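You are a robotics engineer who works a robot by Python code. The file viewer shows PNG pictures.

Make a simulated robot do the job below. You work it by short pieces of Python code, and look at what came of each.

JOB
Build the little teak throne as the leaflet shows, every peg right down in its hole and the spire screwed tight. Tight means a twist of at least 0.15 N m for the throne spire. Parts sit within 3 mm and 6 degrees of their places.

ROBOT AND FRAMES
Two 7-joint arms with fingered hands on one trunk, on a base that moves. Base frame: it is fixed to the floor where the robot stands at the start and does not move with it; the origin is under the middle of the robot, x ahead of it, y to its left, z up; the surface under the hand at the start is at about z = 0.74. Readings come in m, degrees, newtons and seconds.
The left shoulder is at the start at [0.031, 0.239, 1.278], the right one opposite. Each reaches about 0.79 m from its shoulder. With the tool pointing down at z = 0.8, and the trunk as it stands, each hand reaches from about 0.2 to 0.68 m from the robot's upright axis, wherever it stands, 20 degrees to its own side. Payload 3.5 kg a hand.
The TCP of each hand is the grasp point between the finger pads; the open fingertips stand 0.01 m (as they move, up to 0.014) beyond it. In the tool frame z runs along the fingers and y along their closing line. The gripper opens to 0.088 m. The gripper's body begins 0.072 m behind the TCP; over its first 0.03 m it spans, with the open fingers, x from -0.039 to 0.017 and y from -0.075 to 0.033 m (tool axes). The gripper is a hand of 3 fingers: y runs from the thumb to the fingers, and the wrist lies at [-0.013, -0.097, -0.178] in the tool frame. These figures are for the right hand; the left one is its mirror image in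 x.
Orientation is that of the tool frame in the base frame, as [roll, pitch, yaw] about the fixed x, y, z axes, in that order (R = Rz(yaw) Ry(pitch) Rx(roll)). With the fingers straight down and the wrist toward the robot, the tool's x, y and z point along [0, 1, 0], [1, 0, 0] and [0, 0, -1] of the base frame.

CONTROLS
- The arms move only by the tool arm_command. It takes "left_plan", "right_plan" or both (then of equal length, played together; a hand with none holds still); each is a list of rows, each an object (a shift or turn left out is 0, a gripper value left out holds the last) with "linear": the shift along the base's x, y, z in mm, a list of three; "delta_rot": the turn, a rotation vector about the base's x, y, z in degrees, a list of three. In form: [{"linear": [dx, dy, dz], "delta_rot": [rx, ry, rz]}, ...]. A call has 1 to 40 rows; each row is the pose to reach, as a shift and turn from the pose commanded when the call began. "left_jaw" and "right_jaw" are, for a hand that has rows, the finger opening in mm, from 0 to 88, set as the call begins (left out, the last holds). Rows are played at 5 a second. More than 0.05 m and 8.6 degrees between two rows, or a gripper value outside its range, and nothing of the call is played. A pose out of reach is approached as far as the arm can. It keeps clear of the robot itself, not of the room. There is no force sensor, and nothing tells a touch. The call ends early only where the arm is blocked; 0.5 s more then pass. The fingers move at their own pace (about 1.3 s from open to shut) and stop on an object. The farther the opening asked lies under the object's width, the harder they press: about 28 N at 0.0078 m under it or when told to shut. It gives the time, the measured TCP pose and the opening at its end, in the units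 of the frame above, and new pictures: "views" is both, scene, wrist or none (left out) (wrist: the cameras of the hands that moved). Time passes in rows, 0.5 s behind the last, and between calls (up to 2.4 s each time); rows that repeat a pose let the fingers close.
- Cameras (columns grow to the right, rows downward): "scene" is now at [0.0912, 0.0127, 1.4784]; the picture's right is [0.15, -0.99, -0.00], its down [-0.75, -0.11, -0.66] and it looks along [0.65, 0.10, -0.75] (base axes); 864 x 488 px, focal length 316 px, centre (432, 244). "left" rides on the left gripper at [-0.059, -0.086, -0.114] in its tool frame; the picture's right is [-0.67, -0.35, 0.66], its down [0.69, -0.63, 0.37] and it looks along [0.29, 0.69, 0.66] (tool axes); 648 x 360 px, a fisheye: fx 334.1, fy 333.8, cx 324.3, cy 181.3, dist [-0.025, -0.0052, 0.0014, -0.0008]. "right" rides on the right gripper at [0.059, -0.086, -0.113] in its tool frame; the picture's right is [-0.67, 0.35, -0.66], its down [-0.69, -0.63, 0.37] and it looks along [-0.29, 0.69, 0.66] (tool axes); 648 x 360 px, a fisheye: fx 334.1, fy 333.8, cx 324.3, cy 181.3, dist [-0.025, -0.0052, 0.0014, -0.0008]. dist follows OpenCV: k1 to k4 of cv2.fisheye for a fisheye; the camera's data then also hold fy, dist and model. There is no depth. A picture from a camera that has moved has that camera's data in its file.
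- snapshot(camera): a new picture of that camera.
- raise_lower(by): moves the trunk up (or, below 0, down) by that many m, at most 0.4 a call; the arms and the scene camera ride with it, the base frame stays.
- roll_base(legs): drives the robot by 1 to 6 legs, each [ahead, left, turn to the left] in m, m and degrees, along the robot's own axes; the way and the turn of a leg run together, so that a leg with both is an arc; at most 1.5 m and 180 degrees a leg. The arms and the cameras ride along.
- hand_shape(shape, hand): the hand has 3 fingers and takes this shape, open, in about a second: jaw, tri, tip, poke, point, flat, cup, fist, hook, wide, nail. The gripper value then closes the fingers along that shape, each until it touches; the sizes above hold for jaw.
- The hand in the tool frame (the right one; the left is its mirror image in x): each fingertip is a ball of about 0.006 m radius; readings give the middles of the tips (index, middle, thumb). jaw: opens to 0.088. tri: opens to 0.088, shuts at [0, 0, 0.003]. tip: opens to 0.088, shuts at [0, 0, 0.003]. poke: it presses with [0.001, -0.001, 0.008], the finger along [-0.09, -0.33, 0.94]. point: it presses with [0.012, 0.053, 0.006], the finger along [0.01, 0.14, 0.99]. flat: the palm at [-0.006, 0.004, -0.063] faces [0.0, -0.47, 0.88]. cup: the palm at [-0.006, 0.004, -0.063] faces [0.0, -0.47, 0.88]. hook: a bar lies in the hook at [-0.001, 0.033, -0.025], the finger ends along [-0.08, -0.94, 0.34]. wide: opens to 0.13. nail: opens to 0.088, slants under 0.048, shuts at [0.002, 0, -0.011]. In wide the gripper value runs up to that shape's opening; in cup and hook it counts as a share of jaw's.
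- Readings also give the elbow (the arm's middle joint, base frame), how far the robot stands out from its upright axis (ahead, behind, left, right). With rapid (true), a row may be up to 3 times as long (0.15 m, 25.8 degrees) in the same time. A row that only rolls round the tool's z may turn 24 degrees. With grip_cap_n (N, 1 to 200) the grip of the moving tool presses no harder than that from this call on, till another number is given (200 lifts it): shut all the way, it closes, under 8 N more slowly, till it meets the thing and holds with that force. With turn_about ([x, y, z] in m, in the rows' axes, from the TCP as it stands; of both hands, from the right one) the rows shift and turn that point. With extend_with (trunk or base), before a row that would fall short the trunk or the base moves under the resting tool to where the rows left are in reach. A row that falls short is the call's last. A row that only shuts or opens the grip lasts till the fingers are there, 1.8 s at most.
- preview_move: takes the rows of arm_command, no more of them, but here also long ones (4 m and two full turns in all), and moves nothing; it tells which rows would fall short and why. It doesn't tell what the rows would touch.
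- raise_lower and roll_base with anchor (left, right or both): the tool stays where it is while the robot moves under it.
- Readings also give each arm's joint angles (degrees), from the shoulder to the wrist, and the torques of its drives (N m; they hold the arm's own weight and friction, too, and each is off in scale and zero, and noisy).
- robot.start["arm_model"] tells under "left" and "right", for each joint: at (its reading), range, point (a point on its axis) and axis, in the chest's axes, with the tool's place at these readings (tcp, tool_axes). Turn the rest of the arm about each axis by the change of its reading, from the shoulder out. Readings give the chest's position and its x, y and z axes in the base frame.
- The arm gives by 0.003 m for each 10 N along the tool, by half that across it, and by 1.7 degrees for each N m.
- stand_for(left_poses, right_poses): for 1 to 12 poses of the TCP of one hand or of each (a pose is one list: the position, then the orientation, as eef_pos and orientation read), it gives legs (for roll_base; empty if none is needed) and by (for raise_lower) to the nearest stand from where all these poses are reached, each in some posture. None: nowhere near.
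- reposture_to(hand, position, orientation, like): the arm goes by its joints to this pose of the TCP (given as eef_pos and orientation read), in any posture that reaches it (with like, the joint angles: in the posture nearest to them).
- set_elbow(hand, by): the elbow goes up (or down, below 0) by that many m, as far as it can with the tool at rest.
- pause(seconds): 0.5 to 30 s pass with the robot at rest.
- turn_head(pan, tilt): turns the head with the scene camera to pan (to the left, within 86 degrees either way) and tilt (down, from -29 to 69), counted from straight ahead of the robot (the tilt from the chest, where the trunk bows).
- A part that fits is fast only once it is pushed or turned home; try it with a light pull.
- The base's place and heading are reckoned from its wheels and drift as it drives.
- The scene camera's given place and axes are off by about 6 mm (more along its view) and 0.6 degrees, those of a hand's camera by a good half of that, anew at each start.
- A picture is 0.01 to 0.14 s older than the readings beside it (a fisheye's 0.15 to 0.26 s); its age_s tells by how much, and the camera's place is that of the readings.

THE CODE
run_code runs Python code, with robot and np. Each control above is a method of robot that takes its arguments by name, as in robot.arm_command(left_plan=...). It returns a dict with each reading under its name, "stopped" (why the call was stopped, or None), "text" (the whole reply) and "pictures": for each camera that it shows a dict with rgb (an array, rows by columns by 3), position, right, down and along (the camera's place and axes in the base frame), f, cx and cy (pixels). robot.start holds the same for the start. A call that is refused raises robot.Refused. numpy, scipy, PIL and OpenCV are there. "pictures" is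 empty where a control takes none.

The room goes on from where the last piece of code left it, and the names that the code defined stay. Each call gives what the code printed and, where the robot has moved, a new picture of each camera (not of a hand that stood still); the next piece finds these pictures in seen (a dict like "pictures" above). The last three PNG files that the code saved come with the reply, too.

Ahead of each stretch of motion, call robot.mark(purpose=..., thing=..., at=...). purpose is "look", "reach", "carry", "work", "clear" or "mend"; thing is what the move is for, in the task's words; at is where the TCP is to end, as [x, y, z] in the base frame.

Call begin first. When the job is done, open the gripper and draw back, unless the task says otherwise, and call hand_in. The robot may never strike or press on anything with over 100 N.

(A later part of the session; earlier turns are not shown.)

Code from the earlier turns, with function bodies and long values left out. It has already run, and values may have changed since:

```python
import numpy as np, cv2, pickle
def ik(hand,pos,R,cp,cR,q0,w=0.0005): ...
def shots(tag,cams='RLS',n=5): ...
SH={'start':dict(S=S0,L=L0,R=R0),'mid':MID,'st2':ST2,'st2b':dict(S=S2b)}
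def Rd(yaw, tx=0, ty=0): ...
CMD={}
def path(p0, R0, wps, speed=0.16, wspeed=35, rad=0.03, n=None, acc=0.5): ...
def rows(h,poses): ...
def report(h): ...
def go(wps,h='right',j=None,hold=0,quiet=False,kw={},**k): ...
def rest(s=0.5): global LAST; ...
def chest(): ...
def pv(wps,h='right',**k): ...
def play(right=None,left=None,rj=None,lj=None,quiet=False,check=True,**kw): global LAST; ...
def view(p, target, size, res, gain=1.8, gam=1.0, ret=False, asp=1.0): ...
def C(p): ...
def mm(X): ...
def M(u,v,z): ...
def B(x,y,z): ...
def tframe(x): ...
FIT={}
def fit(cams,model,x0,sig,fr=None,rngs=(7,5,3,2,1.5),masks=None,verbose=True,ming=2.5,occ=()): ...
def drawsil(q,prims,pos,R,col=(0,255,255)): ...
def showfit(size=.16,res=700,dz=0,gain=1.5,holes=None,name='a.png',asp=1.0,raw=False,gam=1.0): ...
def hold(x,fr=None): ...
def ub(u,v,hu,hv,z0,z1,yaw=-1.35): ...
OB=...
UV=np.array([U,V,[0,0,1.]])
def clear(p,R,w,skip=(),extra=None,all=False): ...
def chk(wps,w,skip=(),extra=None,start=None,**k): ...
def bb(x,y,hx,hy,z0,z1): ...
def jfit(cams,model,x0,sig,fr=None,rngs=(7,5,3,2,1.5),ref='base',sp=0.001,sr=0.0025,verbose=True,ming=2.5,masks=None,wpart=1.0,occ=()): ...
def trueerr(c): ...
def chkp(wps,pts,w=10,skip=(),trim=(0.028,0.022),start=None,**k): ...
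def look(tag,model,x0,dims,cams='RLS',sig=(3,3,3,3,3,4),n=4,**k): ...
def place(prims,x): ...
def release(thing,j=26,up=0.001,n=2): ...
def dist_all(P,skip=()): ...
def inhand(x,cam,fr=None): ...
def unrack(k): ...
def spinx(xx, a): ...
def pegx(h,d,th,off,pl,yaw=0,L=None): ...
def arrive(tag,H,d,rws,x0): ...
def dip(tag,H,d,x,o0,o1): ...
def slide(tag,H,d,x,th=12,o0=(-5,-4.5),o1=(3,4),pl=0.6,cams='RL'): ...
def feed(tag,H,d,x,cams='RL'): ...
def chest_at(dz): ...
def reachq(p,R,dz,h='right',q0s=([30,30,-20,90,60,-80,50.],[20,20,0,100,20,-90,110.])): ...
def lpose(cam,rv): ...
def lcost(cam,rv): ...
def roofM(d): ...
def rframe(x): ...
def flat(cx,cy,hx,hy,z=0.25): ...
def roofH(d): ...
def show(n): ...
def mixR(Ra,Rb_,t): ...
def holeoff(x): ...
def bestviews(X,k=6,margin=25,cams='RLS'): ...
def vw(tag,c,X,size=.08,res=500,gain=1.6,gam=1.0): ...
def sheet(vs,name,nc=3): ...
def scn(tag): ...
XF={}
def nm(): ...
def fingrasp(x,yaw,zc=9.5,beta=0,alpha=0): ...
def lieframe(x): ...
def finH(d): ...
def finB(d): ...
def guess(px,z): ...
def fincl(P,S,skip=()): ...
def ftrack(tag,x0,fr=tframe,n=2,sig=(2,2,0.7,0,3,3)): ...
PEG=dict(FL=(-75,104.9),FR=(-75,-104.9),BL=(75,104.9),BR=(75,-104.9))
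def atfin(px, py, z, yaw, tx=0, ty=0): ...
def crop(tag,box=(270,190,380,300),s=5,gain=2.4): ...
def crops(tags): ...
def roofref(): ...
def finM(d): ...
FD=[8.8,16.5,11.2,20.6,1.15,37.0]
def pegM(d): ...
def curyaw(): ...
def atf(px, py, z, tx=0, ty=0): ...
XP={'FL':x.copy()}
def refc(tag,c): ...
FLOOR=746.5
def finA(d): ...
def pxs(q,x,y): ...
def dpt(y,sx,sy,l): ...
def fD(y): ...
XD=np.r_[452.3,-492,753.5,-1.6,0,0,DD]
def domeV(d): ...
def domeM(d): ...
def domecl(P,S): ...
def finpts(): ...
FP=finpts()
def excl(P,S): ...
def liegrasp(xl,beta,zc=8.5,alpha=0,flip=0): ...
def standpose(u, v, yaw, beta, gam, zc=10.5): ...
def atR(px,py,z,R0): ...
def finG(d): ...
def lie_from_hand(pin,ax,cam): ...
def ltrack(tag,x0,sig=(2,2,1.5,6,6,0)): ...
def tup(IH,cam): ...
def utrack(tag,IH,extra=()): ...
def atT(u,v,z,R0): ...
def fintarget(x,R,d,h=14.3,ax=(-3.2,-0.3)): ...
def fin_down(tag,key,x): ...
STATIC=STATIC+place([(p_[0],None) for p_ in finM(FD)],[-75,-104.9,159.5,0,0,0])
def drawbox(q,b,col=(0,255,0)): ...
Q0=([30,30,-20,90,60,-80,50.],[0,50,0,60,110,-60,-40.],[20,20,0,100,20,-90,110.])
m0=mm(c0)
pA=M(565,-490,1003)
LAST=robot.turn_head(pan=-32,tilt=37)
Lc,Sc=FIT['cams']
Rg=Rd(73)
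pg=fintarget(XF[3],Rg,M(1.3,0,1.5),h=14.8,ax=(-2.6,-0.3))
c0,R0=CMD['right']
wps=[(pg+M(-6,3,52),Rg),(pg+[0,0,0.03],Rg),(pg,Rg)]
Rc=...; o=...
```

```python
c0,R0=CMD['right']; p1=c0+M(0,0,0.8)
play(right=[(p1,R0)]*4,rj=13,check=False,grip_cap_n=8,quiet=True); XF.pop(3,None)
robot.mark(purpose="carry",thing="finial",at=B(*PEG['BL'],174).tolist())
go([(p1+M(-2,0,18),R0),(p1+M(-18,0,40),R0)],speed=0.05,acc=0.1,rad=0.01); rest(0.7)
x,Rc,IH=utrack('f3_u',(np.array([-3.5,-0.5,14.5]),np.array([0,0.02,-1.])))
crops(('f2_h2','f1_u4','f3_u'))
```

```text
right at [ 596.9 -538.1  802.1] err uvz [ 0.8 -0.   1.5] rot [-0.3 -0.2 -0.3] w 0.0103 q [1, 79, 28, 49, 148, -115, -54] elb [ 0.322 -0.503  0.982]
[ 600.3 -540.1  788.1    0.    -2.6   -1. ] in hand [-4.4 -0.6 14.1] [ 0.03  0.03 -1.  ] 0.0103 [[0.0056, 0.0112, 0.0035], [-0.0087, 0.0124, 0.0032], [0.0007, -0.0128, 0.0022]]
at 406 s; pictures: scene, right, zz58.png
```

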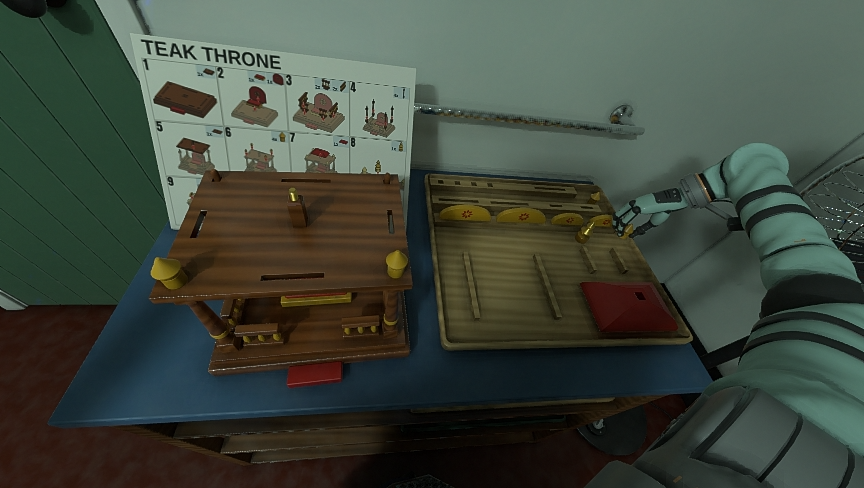

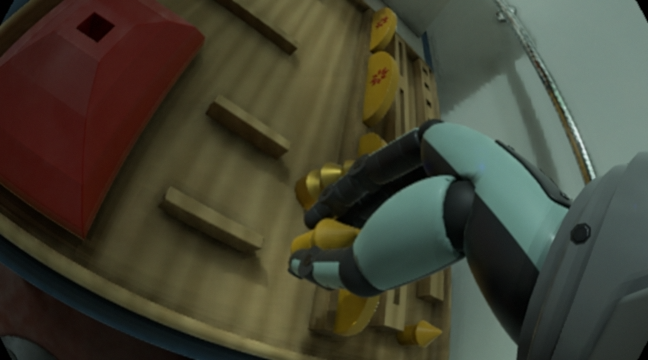

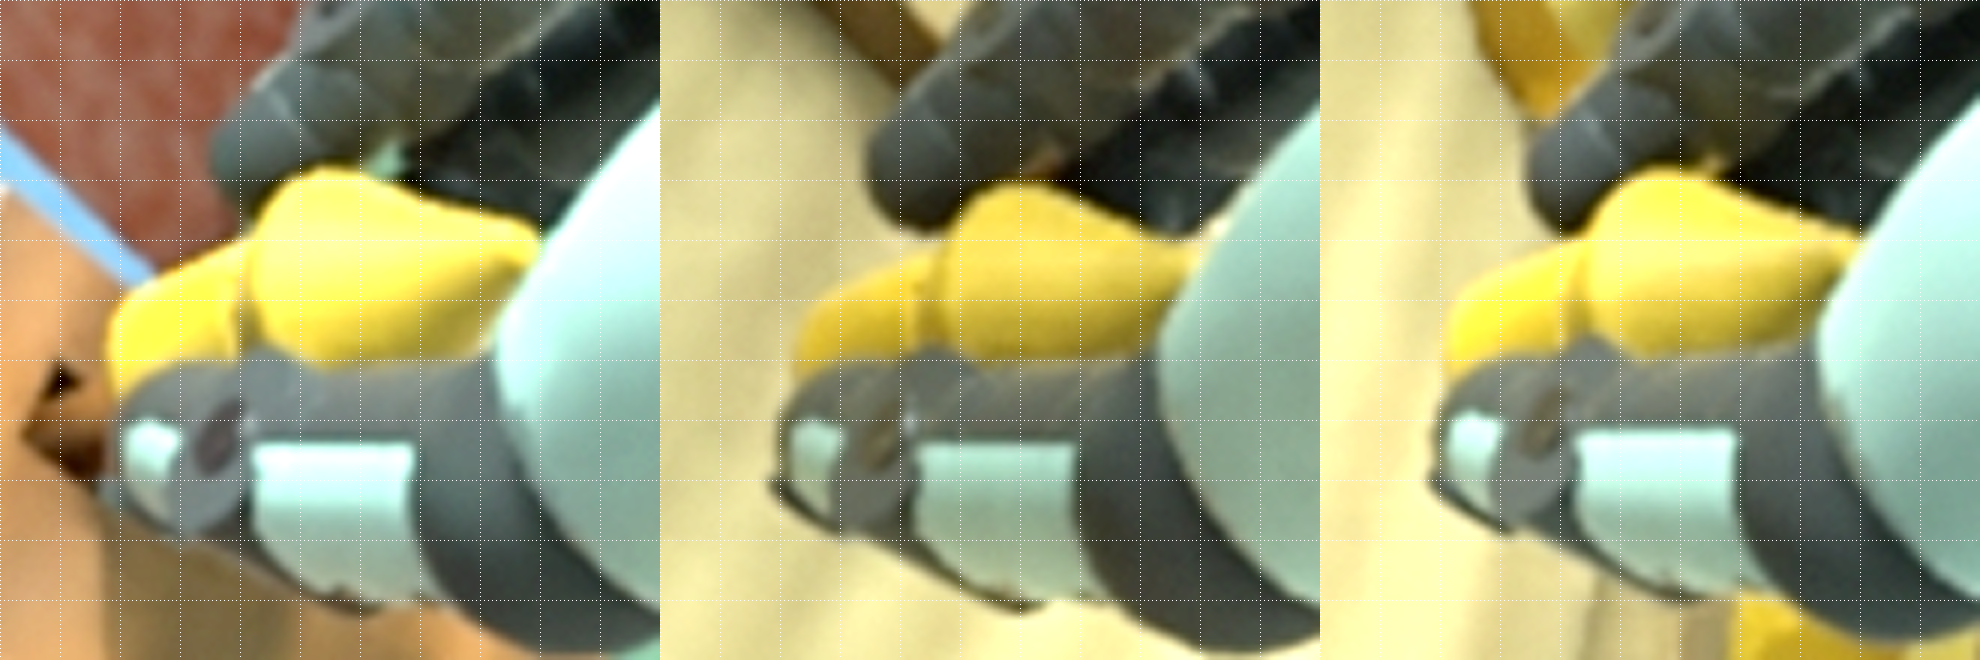

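```python
hold(x,tframe); c0,R0=CMD['right']
def armchk(ps,q0=None,step=2,skip=()):
    q=np.array(q0 if q0 is not None else LAST['right_joint angles']); ch=chest(); worst=(1e9,)
    for p,R in ps[::step]+[ps[-1]]:
        q,ep,er,pts=ik('right',p,R,*ch,q,w=0.001)
        P=np.r_[pts[5]+np.linspace(0,1,8)[:,None]*(pts[3]-pts[5]),pts[3]+np.linspace(0,1,6)[:,None]*(pts[1]-pts[3])]*1000@UV.T
        D={k:(d-55).min() for k,d in dist_all(P,skip).items()}; k=min(D,key=D.get)
        if D[k]<worst[0]: worst=(round(D[k]),k,mm(p).tolist())
    print('arm',worst,'end q',q.round().astype(int).tolist(),'elbow',mm(pts[3]),'wrist',mm(pts[5]))
pH,RH=atR(*PEG['BL'],179,Rd(73)); mH=mm(pH); print(mH)
wps=[(M(570,-500,860),R0),(M(545,-200,1003),RH),(M(mH[0]+3,mH[1]-60,1003),RH),(pH+[0,0,0.012],RH),(pH,RH)]
chkp(wps,FP[::5],14,rad=0.035); armchk(path(c0,R0,wps,speed=0.2,rad=0.035))
r=robot.preview_move(right_plan=rows('right',path(c0,R0,wps,speed=0.2,rad=0.035))); print(r['text'][:600])
```

```text
part in tool [-4.6 -0.7 12.5] [ 0.8 -2.9 73. ]
[544.6 172.5 970.2]
hand (np.float64(9.1), 'GBL', array([544.6, 172.5, 970.2])) part (np.float64(20.4), 'GBL', array([545.5, 154.8, 986.5]))
arm (110, 'stud', [544.6, 172.5, 970.2]) end q [-62, 145, 90, 106, 105, -36, 29] elbow [ 447.8 -318.  1146.8] wrist [ 507.2  -38.  1121. ]
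every row is in reach
right fingertips at the last pose, as now bent (base frame): [[0.43, 0.381, 0.969], [0.444, 0.384, 0.968], [0.437, 0.358, 0.968]]
at 406 s; pictures: scene
```

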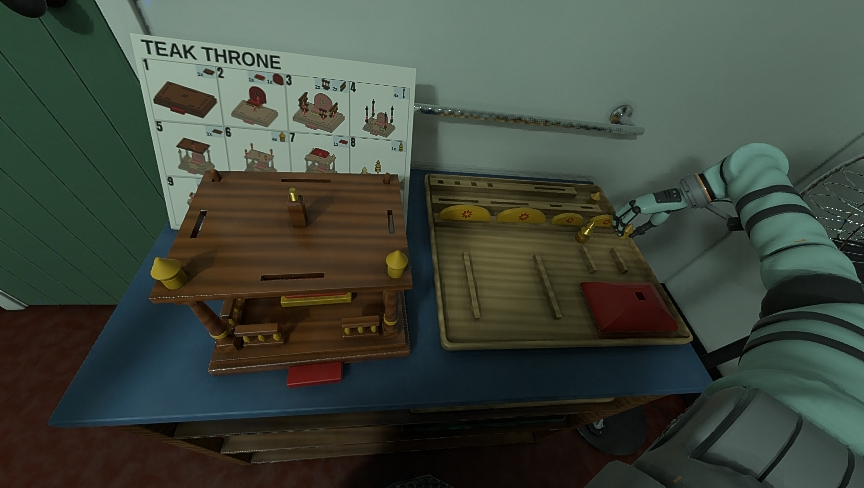

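```python
go(wps,speed=0.2,rad=0.035)
x=look('f3_h',finM,[*PEG['BL'],179,0,0,0],FD,cams='RLS',sig=(3,3,3,0,5,5),ming=2)
showfit(size=.07,res=650,dz=8,name=nm(),gain=1.4,raw=True); print(inhand(x,FIT['cams'][0]),LAST['right_gripper_width'])
```

```text
right at [546.9 171.9 971.6] err uvz [ 2.3 -0.6  1.4] rot [ 0.  -0.2  0.1] w 0.0103 q [92, 43, -44, 93, 102, -92, 44] elb [ 0.503 -0.191  1.03 ]
fit [78.69, 104.03, 176.02, 0.0, 0.01, 0.11, 8.8, 16.5, 11.2, 20.6, 1.15, 37.0] 
 sd [0.35, 0.34, 0.28, 0.0, 0.86, 0.63, 0.0, 0.0, 0.0, 0.0, 0.0, 0.0]
   right [-0.1  1.7  1.1 -0.2  0.2  0.7] (33, 0.12) [(268, 0.17)]
   left [-0.7  1.3  0.5 -2.2  0.7 -0.6] (23, 0.33) [(139, 0.09), (912, 0.21)]
   scene [ 1.5 -0.8  0.2 -1.6 -1.2  1. ] (16, 0.22) [(100, 0.16), (754, 0.25)]
(array([-5.2,  0.3, 15.1]), array([ 0.94, -2.45, 70.17])) 0.0103
at 413 s; pictures: scene, right, zz59.png
```

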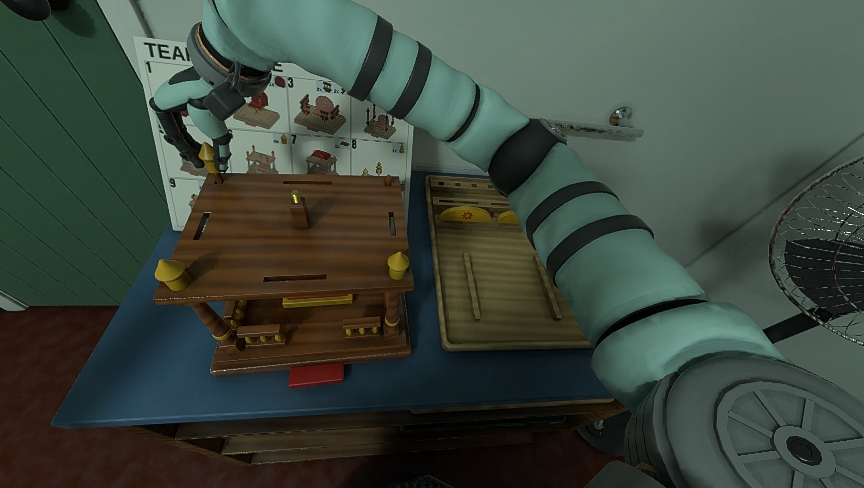

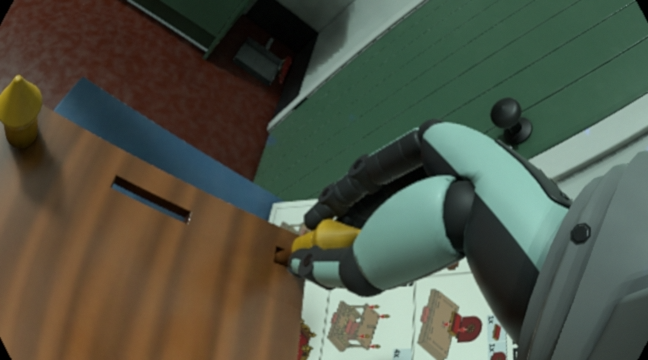

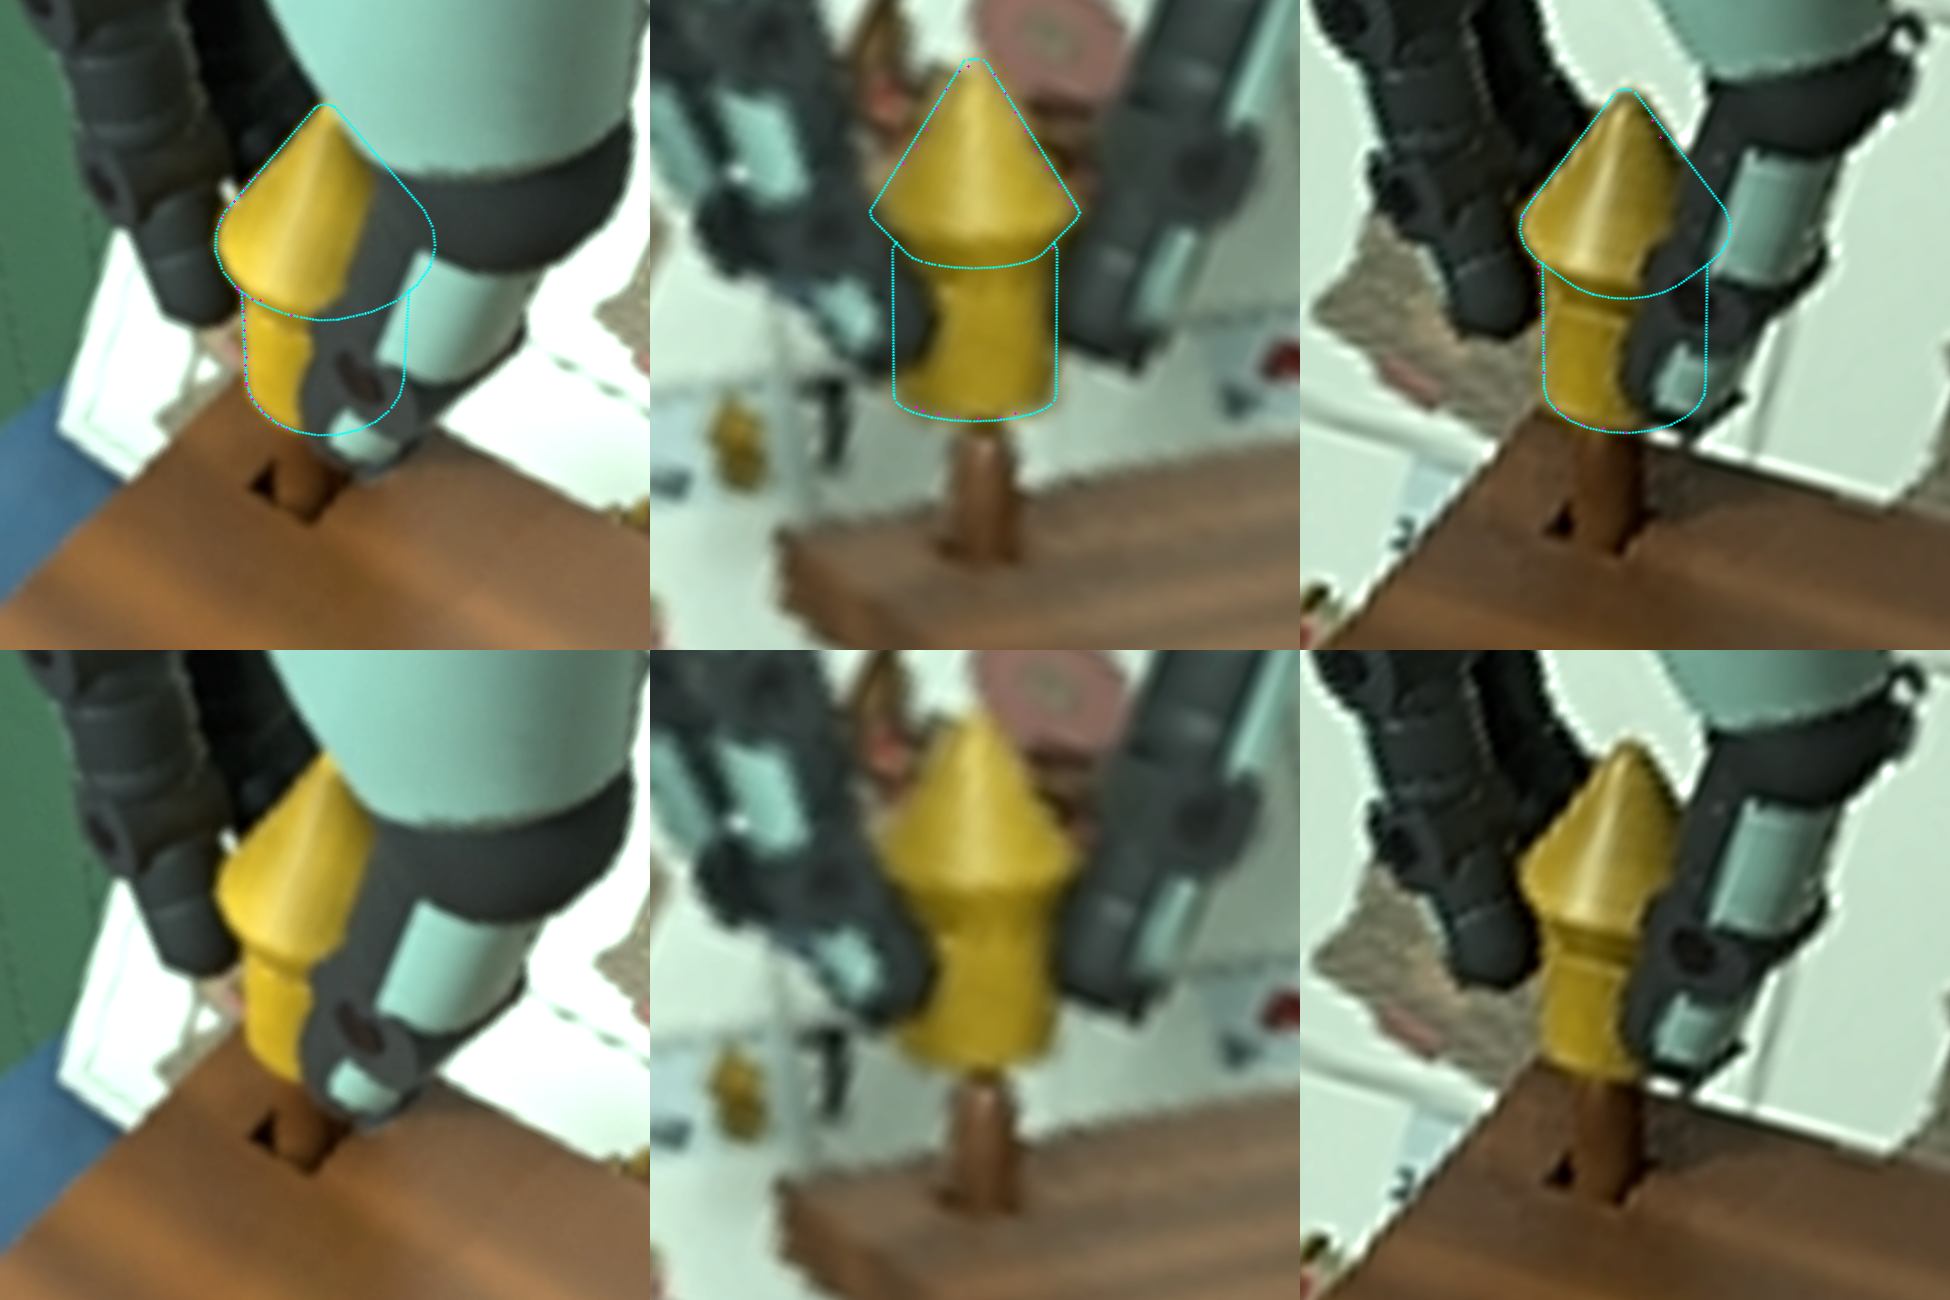

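```python
def fin_align(tag,key,x):
    hold(x); px,py=PEG[key]; z=min(x[2],177); z=max(z,176.2)
    play(right=[atf((x[0]+px)/2,(x[1]+py)/2,max(z,(z+x[2])/2)),atf(px,py,z)],quiet=True)
    x=look(tag+'_h2',finM,[px,py,z,0,0,0],FD,cams='RLS',sig=(2,2,2,0,4,4),ming=2,rngs=(5,3,2,1.5),verbose=False); print('over',x[:6].round(2))
    return np.hypot(x[0]-px,x[1]-py)<1.1 and abs(x[4])+abs(x[5])<4,x
ok,x=fin_align('f3','BL',x)
if ok: ok,x=fin_down('f3','BL',x)
print(ok); showfit(size=.07,res=650,dz=8,name=nm(),gain=1.4,raw=True)
```

```text
part in tool [-8.5 -0.4 15.3] [ 1.  -2.8 70.2]
over [ 74.43 105.13 176.75   0.    -0.45  -0.  ]
part in tool [-7.8 -0.3 14.8] [ 1.2 -3.2 70.2]
enter [ 75.69 104.37 167.02   0.    -1.12  -2.67] (array([-6.1,  0.5, 15.1]), array([-0.55, -5.48, 70.16]))
right at [542.5 172.7 952.7] err uvz [ 1.1 -0.2  0.8] rot [-0.  -0.2  0.1] w 0.0103 q [89, 42, -44, 94, 99, -90, 44] elb [ 0.502 -0.202  1.019]
down [ 75.62 104.86 159.76   0.    -0.21  -1.03] (array([-6. ,  0.4, 13.2]), array([ 0.51, -3.72, 70.1 ]))
True
at 418 s; pictures: scene, right, zz60.png
```

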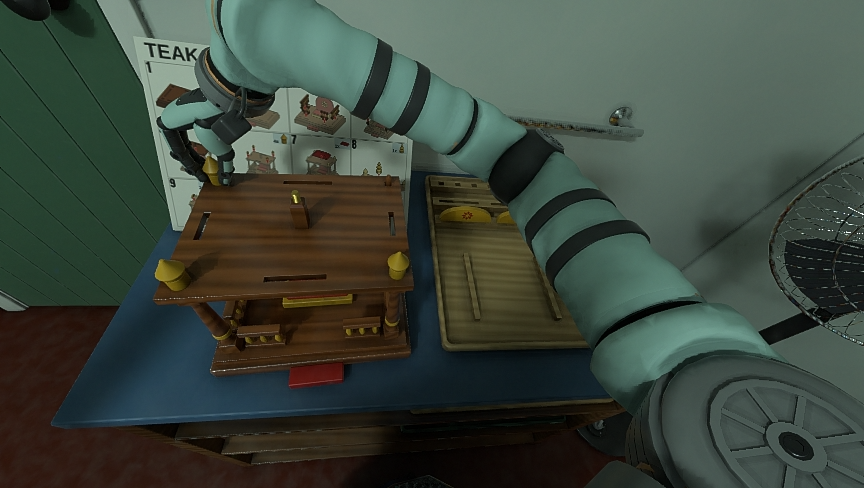

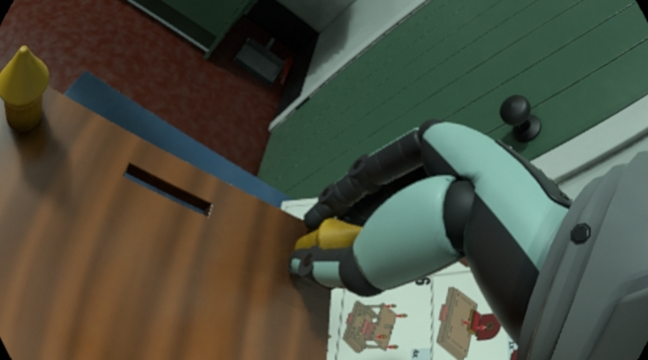

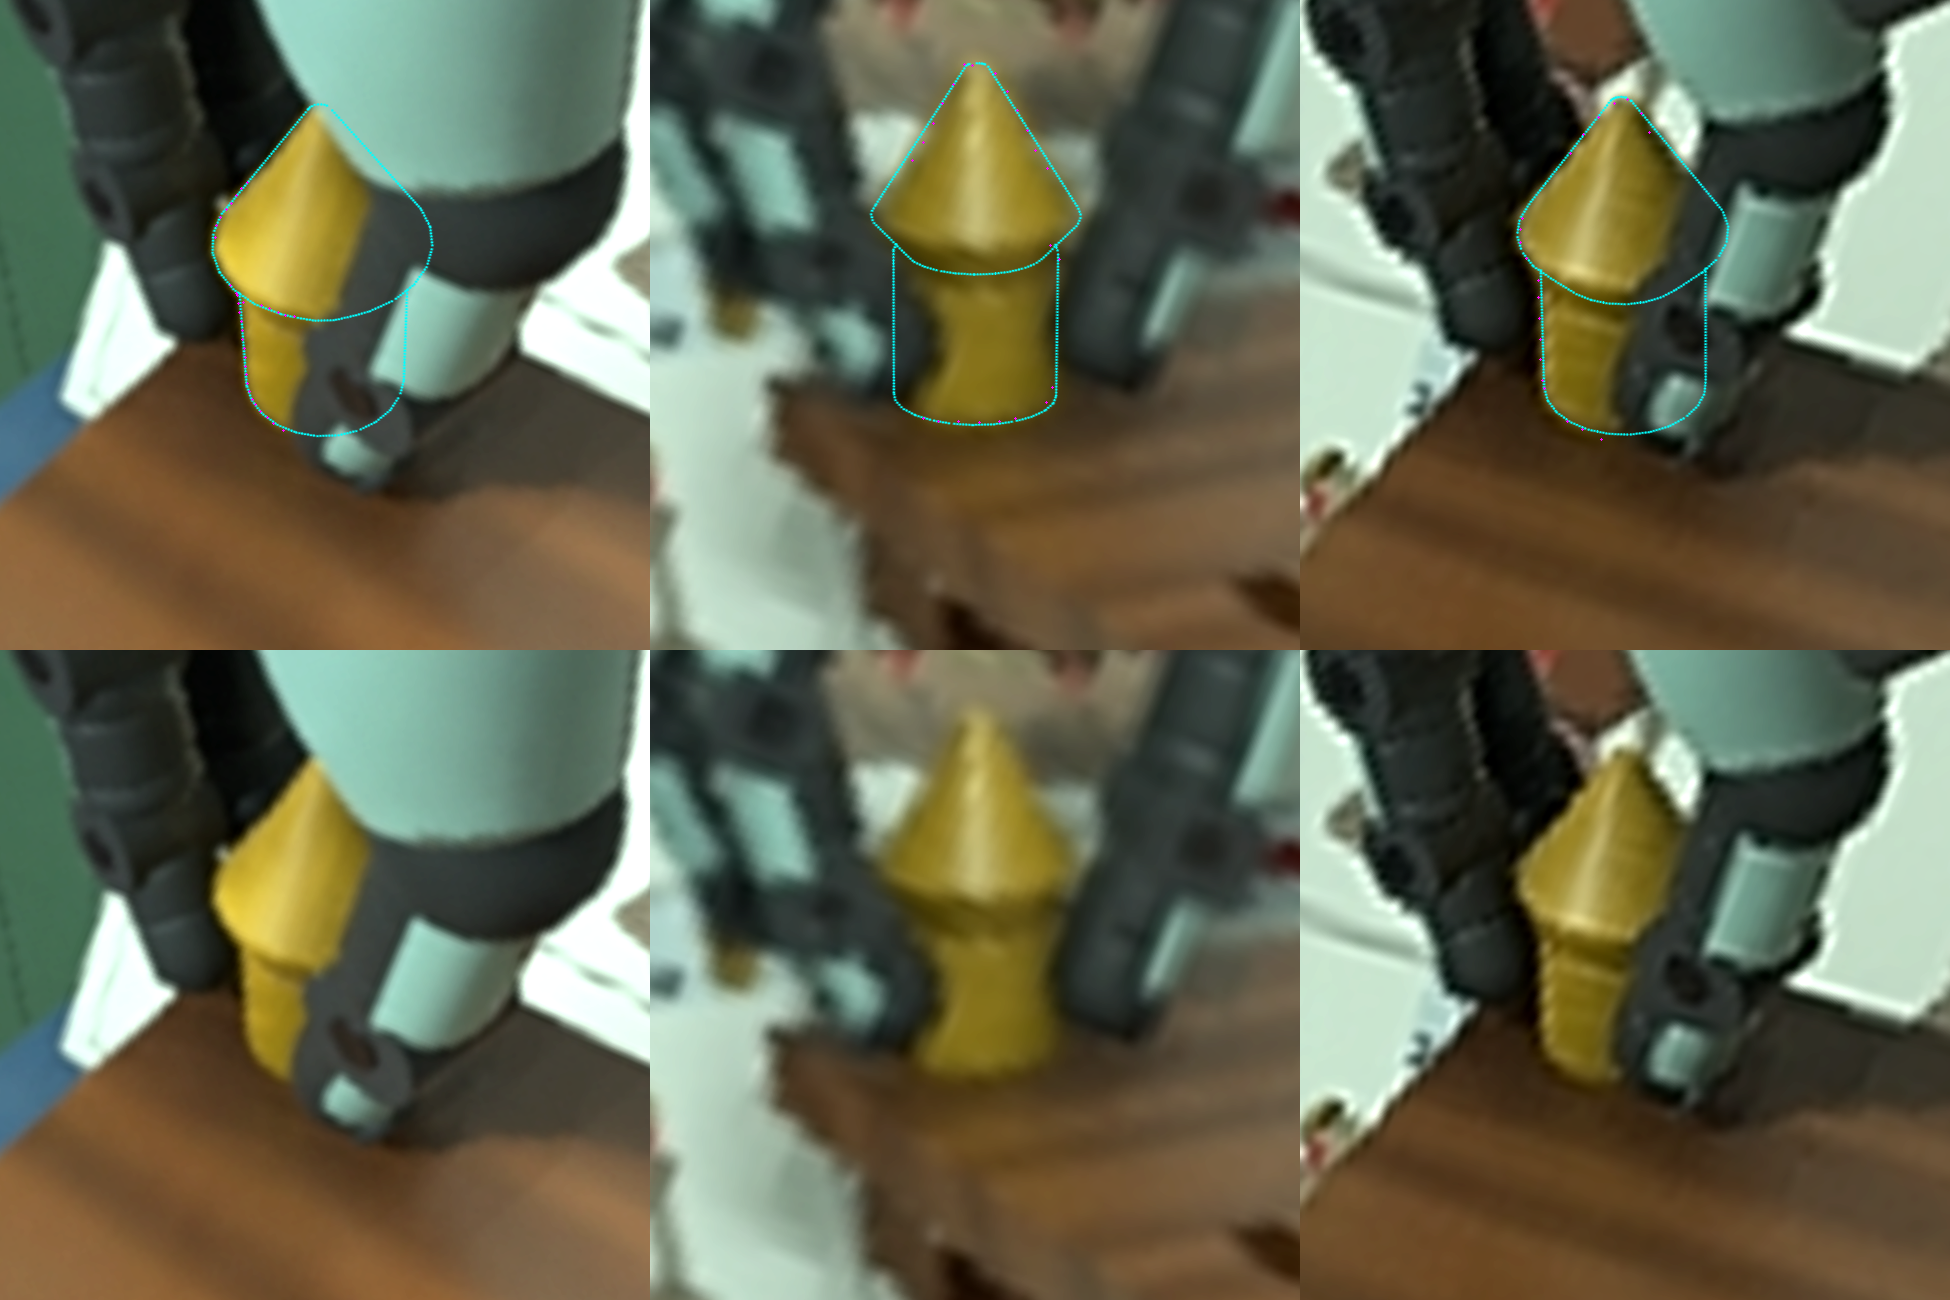

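```python
XP['BL']=x.copy(); OB['finBL']=bb(75,104.9,10,10,158,195)
STATIC=STATIC+place([(p_[0],None) for p_ in finM(FD)],[75,104.9,159.5,0,0,0])
cs4=[C(SH['f3_pre']['R']),C(SH['f3_u']['R']),C(SH['p4_pre']['R'])]
x4=fit(cs4,finM,XF[4],[4,4,0.5,0,0,0]+[0]*6,fr=tframe,rngs=(6,4,3,2,1.5),ming=1.5)
x4b=fit(cs4[:2],finM,x4,[4,4,0.5,0,0,0]+[0]*6,fr=tframe,rngs=(4,3,2,1.5),ming=1.5)
vs=[view(c,M(741,-560,755),.13,660,gain=1.8,ret=True) for c in cs4]
for q in vs:
    drawsil(q,finM(FD),*tframe(x4))
    for k_ in('rack2','rack3'): drawbox(q,OB[k_])
    drawbox(q,OB['rimR'],(255,0,0)); drawbox(q,OB['rimB'],(255,0,0))
sheet(vs,nm(),3)
```

```text
fit [741.55, -555.53, 746.04, 0.0, 0.0, 0.0, 8.8, 16.5, 11.2, 20.6, 1.15, 37.0] 
 sd [0.18, 0.08, 0.15, 0.0, 0.0, 0.0, 0.0, 0.0, 0.0, 0.0, 0.0, 0.0] [(58, 0.27), (51, 0.36), (54, 0.49)]
fit [742.52, -555.32, 745.66, 0.0, 0.0, 0.0, 8.8, 16.5, 11.2, 20.6, 1.15, 37.0] 
 sd [0.76, 0.19, 0.4, 0.0, 0.0, 0.0, 0.0, 0.0, 0.0, 0.0, 0.0, 0.0] [(58, 0.3), (55, 0.42)]
at 418 s; pictures: zz61.png
```

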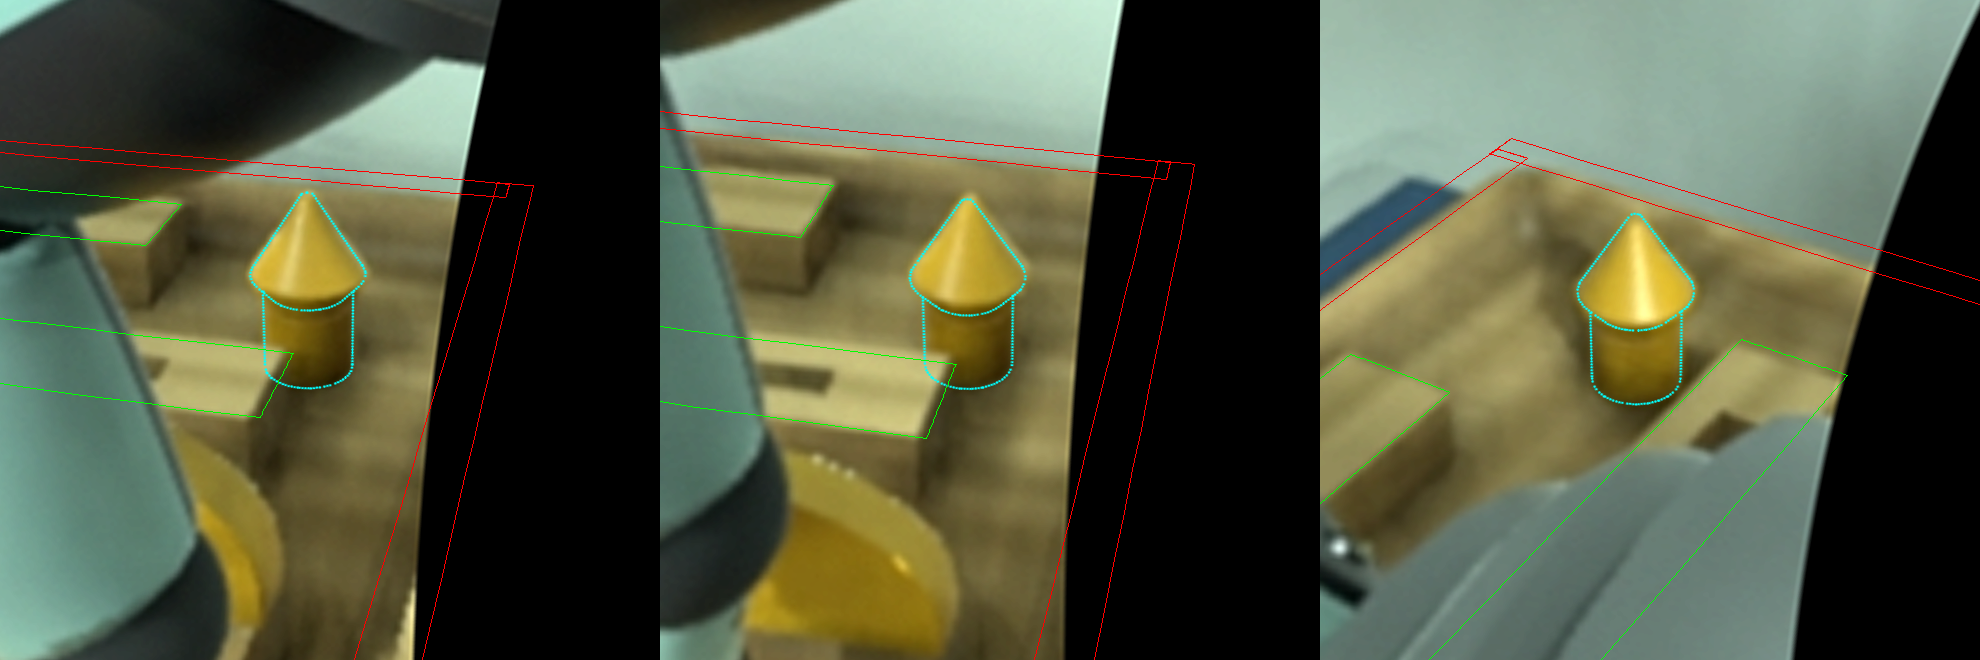

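```python
OB['rimR']=ub(590,-586.5,207,4,740,762.5); OB['rimB']=ub(798,-368,4,222,740,762.5); OB['rack2']=ub(714,-353.5,11.5,203,FLOOR,762)
XF[4]=np.r_[741.9,-555.4,746.2,0,0,0,FD]
for yaw in(-42,-50,-58):
    R=Rd(yaw); p=fintarget(XF[4],R,0,h=14.8,ax=(-2.0,-0.3)); print(yaw,[(a,float(b)) for a,b in clear(p,R,27,skip=('tray','table'),extra=fincl,all=True)])
Rg=Rd(-52); pg=fintarget(XF[4],Rg,M(1,0,1),h=14.8,ax=(-2.0,-0.3)); mg=mm(pg); c0,R0=CMD['right']; m0=mm(c0)
ppre=pg+M(-4,2,42)
wps=[(c0+[0,0,0.052],R0),(M(m0[0]+3,m0[1]-70,1006),R0),(M(570,-170,1000),mixR(R0,Rg,0.45)),(M(670,-480,865),mixR(R0,Rg,0.95)),(M(mg[0]-20,mg[1]+12,825),Rg),(ppre,Rg)]
ps=path(c0,R0,wps,speed=0.2,wspeed=38,rad=0.02)
for p,R in ps[::2]+[ps[-1]]: print(mm(p),[(a,float(b)) for a,b in clear(p,R,27,extra=fincl,all=True,skip=('GBL','PBL'))[:2]])
armchk(ps); pv(wps+[(pg,Rg)],speed=0.2,wspeed=38,rad=0.02)
```

```text
-42 [('rack2', -0.6), ('rimR', 1.7), ('F4', 5.0), ('rimB', 14.0)]
-50 [('rimR', 0.2), ('rack2', 1.7), ('F4', 5.1), ('rimB', 16.0)]
-58 [('rimR', -0.9), ('rack2', 4.4), ('F4', 5.1), ('rimB', 18.5)]
[541.4 172.9 959.7] [('finBL', 1.1), ('roof', 12.6)]
[ 542.   160.4 1002.9] [('finBL', 18.8), ('roof', 55.7)]
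[ 546.3   82.8 1005.6] [('stud', 51.4), ('post', 54.0)]
[ 553.3    8.3 1003.9] [('GBR', 49.8), ('roof', 56.6)]
[ 560.3  -66.1 1002.3] [('GBR', 40.9), ('roof', 55.3)]
[ 567.2 -140.6 1000.6] [('roof', 88.6), ('GBR', 92.6)]
[ 583.9 -213.1  981.3] [('roof', 151.4), ('PBR', 161.9)]
[ 606.8 -284.1  950.3] [('bar', 141.0), ('crest2', 142.0)]
[ 629.7 -355.2  919.4] [('crest2', 108.1), ('bar', 108.7)]
[ 652.7 -426.2  888.4] [('spire', 81.8), ('crest3', 83.9)]
[ 681.4 -493.5  856.3] [('crest3', 54.0), ('spire', 54.5)]
[ 723.9 -541.7  821.5] [('F4', 28.9), ('bar', 31.6)]
[ 738.7 -552.4  802. ] [('F4', 14.8), ('bar', 30.5)]
[ 738.7 -552.4  802. ] [('F4', 14.8), ('bar', 30.5)]
arm (67, 'bar', [738.7, -552.4, 802.0]) end q [56, 97, -68, 60, 92, -60, 87] elbow [ 397.3 -456.2 1068.8] wrist [ 669.  -483.9  979.7]
26 every row is in reach
at 418 s; pictures: scene
```

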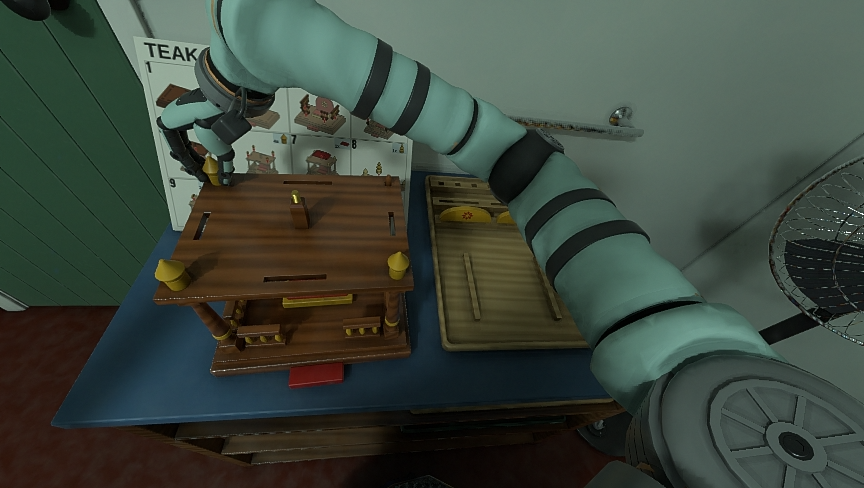

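```python
release('finial',j=30,up=0.001,n=2)
robot.mark(purpose="reach",thing="finial",at=pg.tolist())
go(wps,speed=0.2,wspeed=38,rad=0.02)
rest(); o=shots('f4_pre','RLS',4); Rc=C(o['R'])
x=fit([Rc],finM,XF[4],[3,3,0.5,0,0,0]+[0]*6,fr=tframe,rngs=(6,4,3,2,1.5),ming=1.5); print(inhand(x,Rc,tframe)[0]); dte=trueerr(Rc)
q=view(Rc,M(745,-560,755),.14,900,gain=1.8,ret=True); raw=q['rgb'].copy(); drawsil(q,finM(FD),*tframe(x))
for k_ in('rack2','rack3'): drawbox(q,OB[k_])
drawbox(q,OB['rimR'],(255,0,0)); drawbox(q,OB['rimB'],(255,0,0)); sheet([q,raw],nm(),2)
```

```text
right at [ 739.5 -553.1  803. ] err uvz [ 0.8 -0.7  1. ] rot [-0.3  0.1  0.1] w 0.027 q [52, 96, -61, 60, 90, -62, 87] elb [ 0.393 -0.461  1.065]
fit [742.17, -554.52, 745.93, 0.0, 0.0, 0.0, 8.8, 16.5, 11.2, 20.6, 1.15, 37.0] 
 sd [0.08, 0.3, 0.42, 0.0, 0.0, 0.0, 0.0, 0.0, 0.0, 0.0, 0.0, 0.0] [(87, 0.28)]
[-0.2  2.5 55.8]
true tcp - cmd [ 2.4  0.  -0.3] [-0.08  0.26  0.  ]
at 425 s; pictures: scene, right, zz62.png
```

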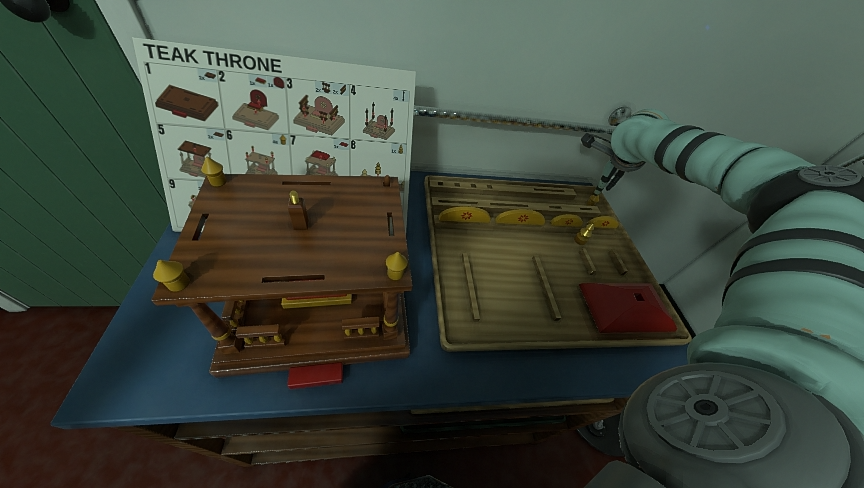

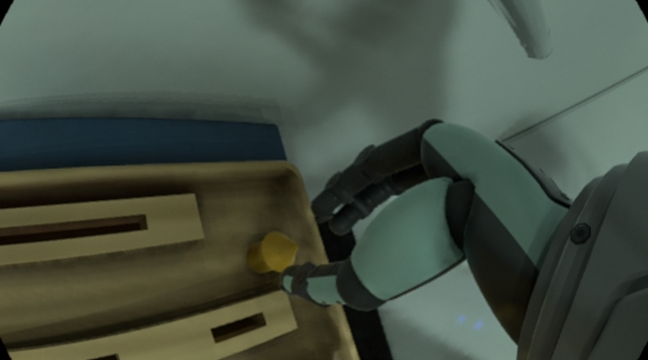

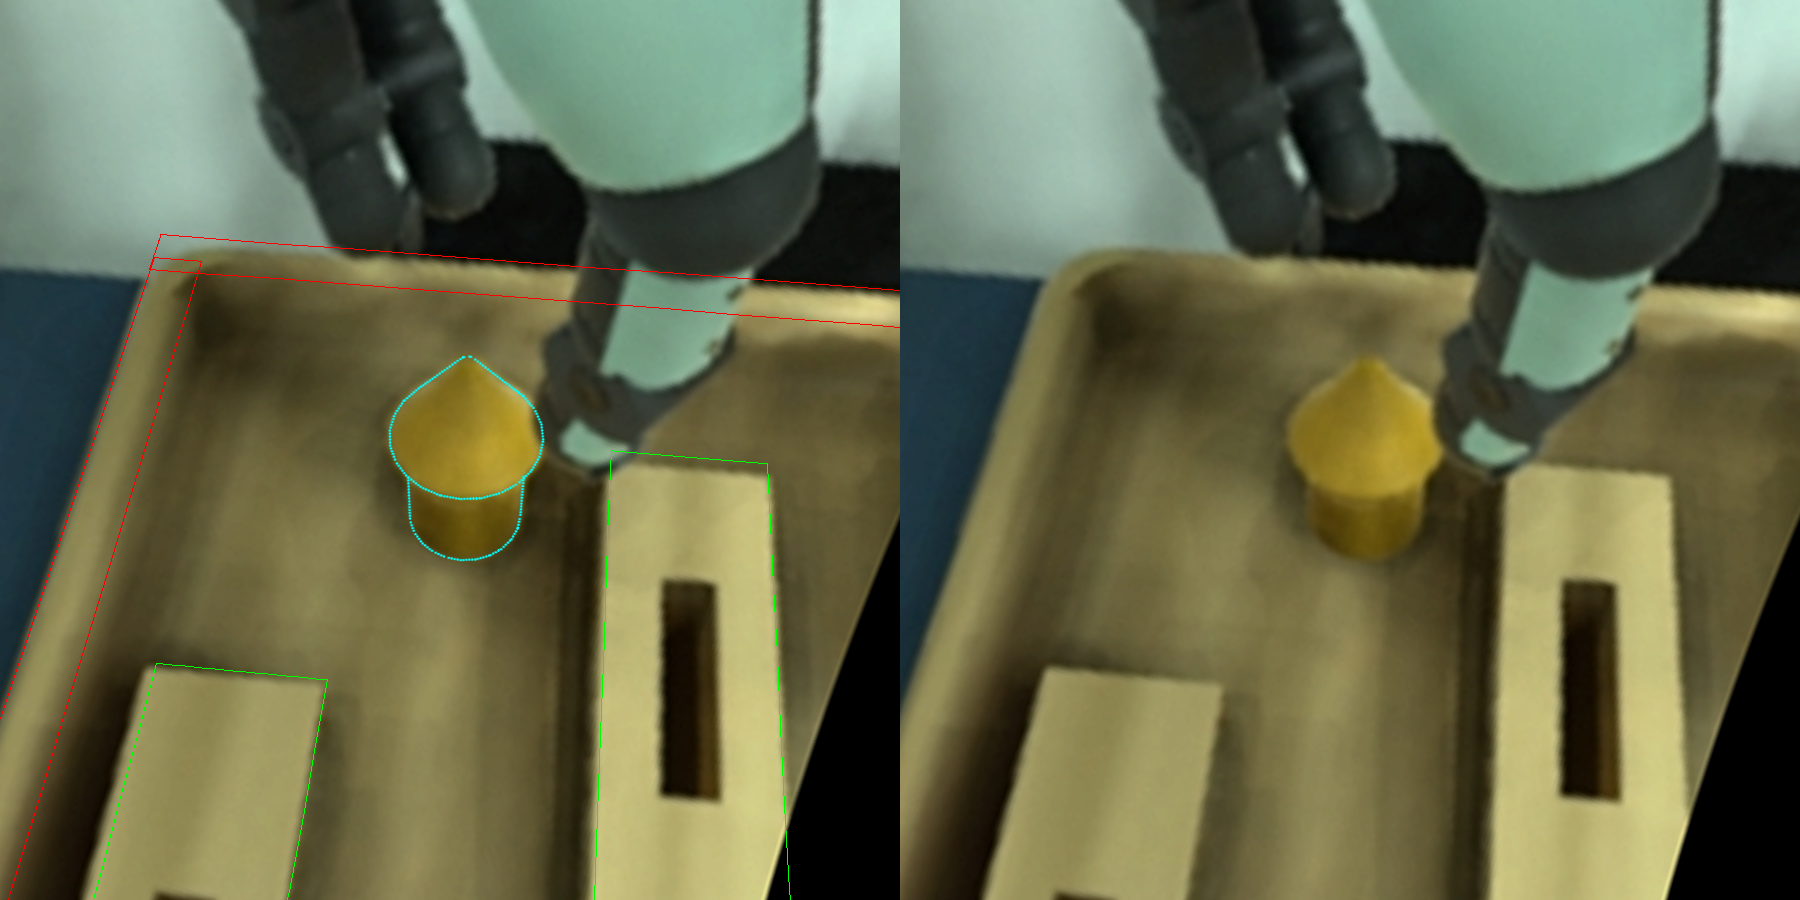

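```python
XF[4]=np.r_[x[:2],746.1,0,0,0,FD]; dte=M(1.8,-0.2,0.2)
pg=fintarget(XF[4],Rg,dte,h=14.9,ax=(-2.0,0.0)); print(mm(pg),[(a,float(b)) for a,b in clear(pg+dte,Rg,26,skip=('tray','table'),extra=fincl,all=True)])
t0=LAST['right_joint torques']
go([(pg+[0,0,0.026],Rg),(pg,Rg)],j=26.5,speed=0.05,rad=0.008); rest(); o=shots('f4_g','R',3); Rc=C(o['R'])
x=fit([Rc],finM,XF[4],[3,3,0.5,0,0,0]+[0]*6,fr=tframe,rngs=(6,4,3,2,1.5),ming=1.5); print(inhand(x,Rc,tframe)[0],t0,LAST['right_joint torques'],LAST['right_fingertips']); trueerr(Rc)
showfit(size=.09,res=700,dz=12,name=nm(),gain=2.0,raw=True)
```

```text
[ 741.9 -553.1  760.8] [('rimR', 1.1), ('rack2', 2.7), ('F4', 4.9), ('rimB', 16.8)]
right at [ 744.  -552.8  762.7] err uvz [2.1 0.3 1.9] rot [-0.2  0.3 -0. ] w 0.0248 q [50, 91, -61, 56, 88, -58, 87] elb [ 0.401 -0.455  1.038]
fit [741.88, -554.92, 746.28, 0.0, 0.0, 0.0, 8.8, 16.5, 11.2, 20.6, 1.15, 37.0] 
 sd [0.08, 0.39, 0.38, 0.0, 0.0, 0.0, 0.0, 0.0, 0.0, 0.0, 0.0, 0.0] [(76, 0.35)]
[-2.2  0.1 15.3] [6.27, 12.77, 4.52, -1.88, -0.24, 0.15, 0.11] [6.62, 13.19, 4.29, -1.95, -0.21, 0.11, 0.14] [[0.0049, 0.0186, 0.0027], [-0.0104, 0.0181, 0.0042], [0.0002, -0.0202, 0.003]]
true tcp - cmd [ 1.7 -0.4  0.8] [-0.01  0.34  0.01]
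at 427 s; pictures: scene, right, zz63.png
```

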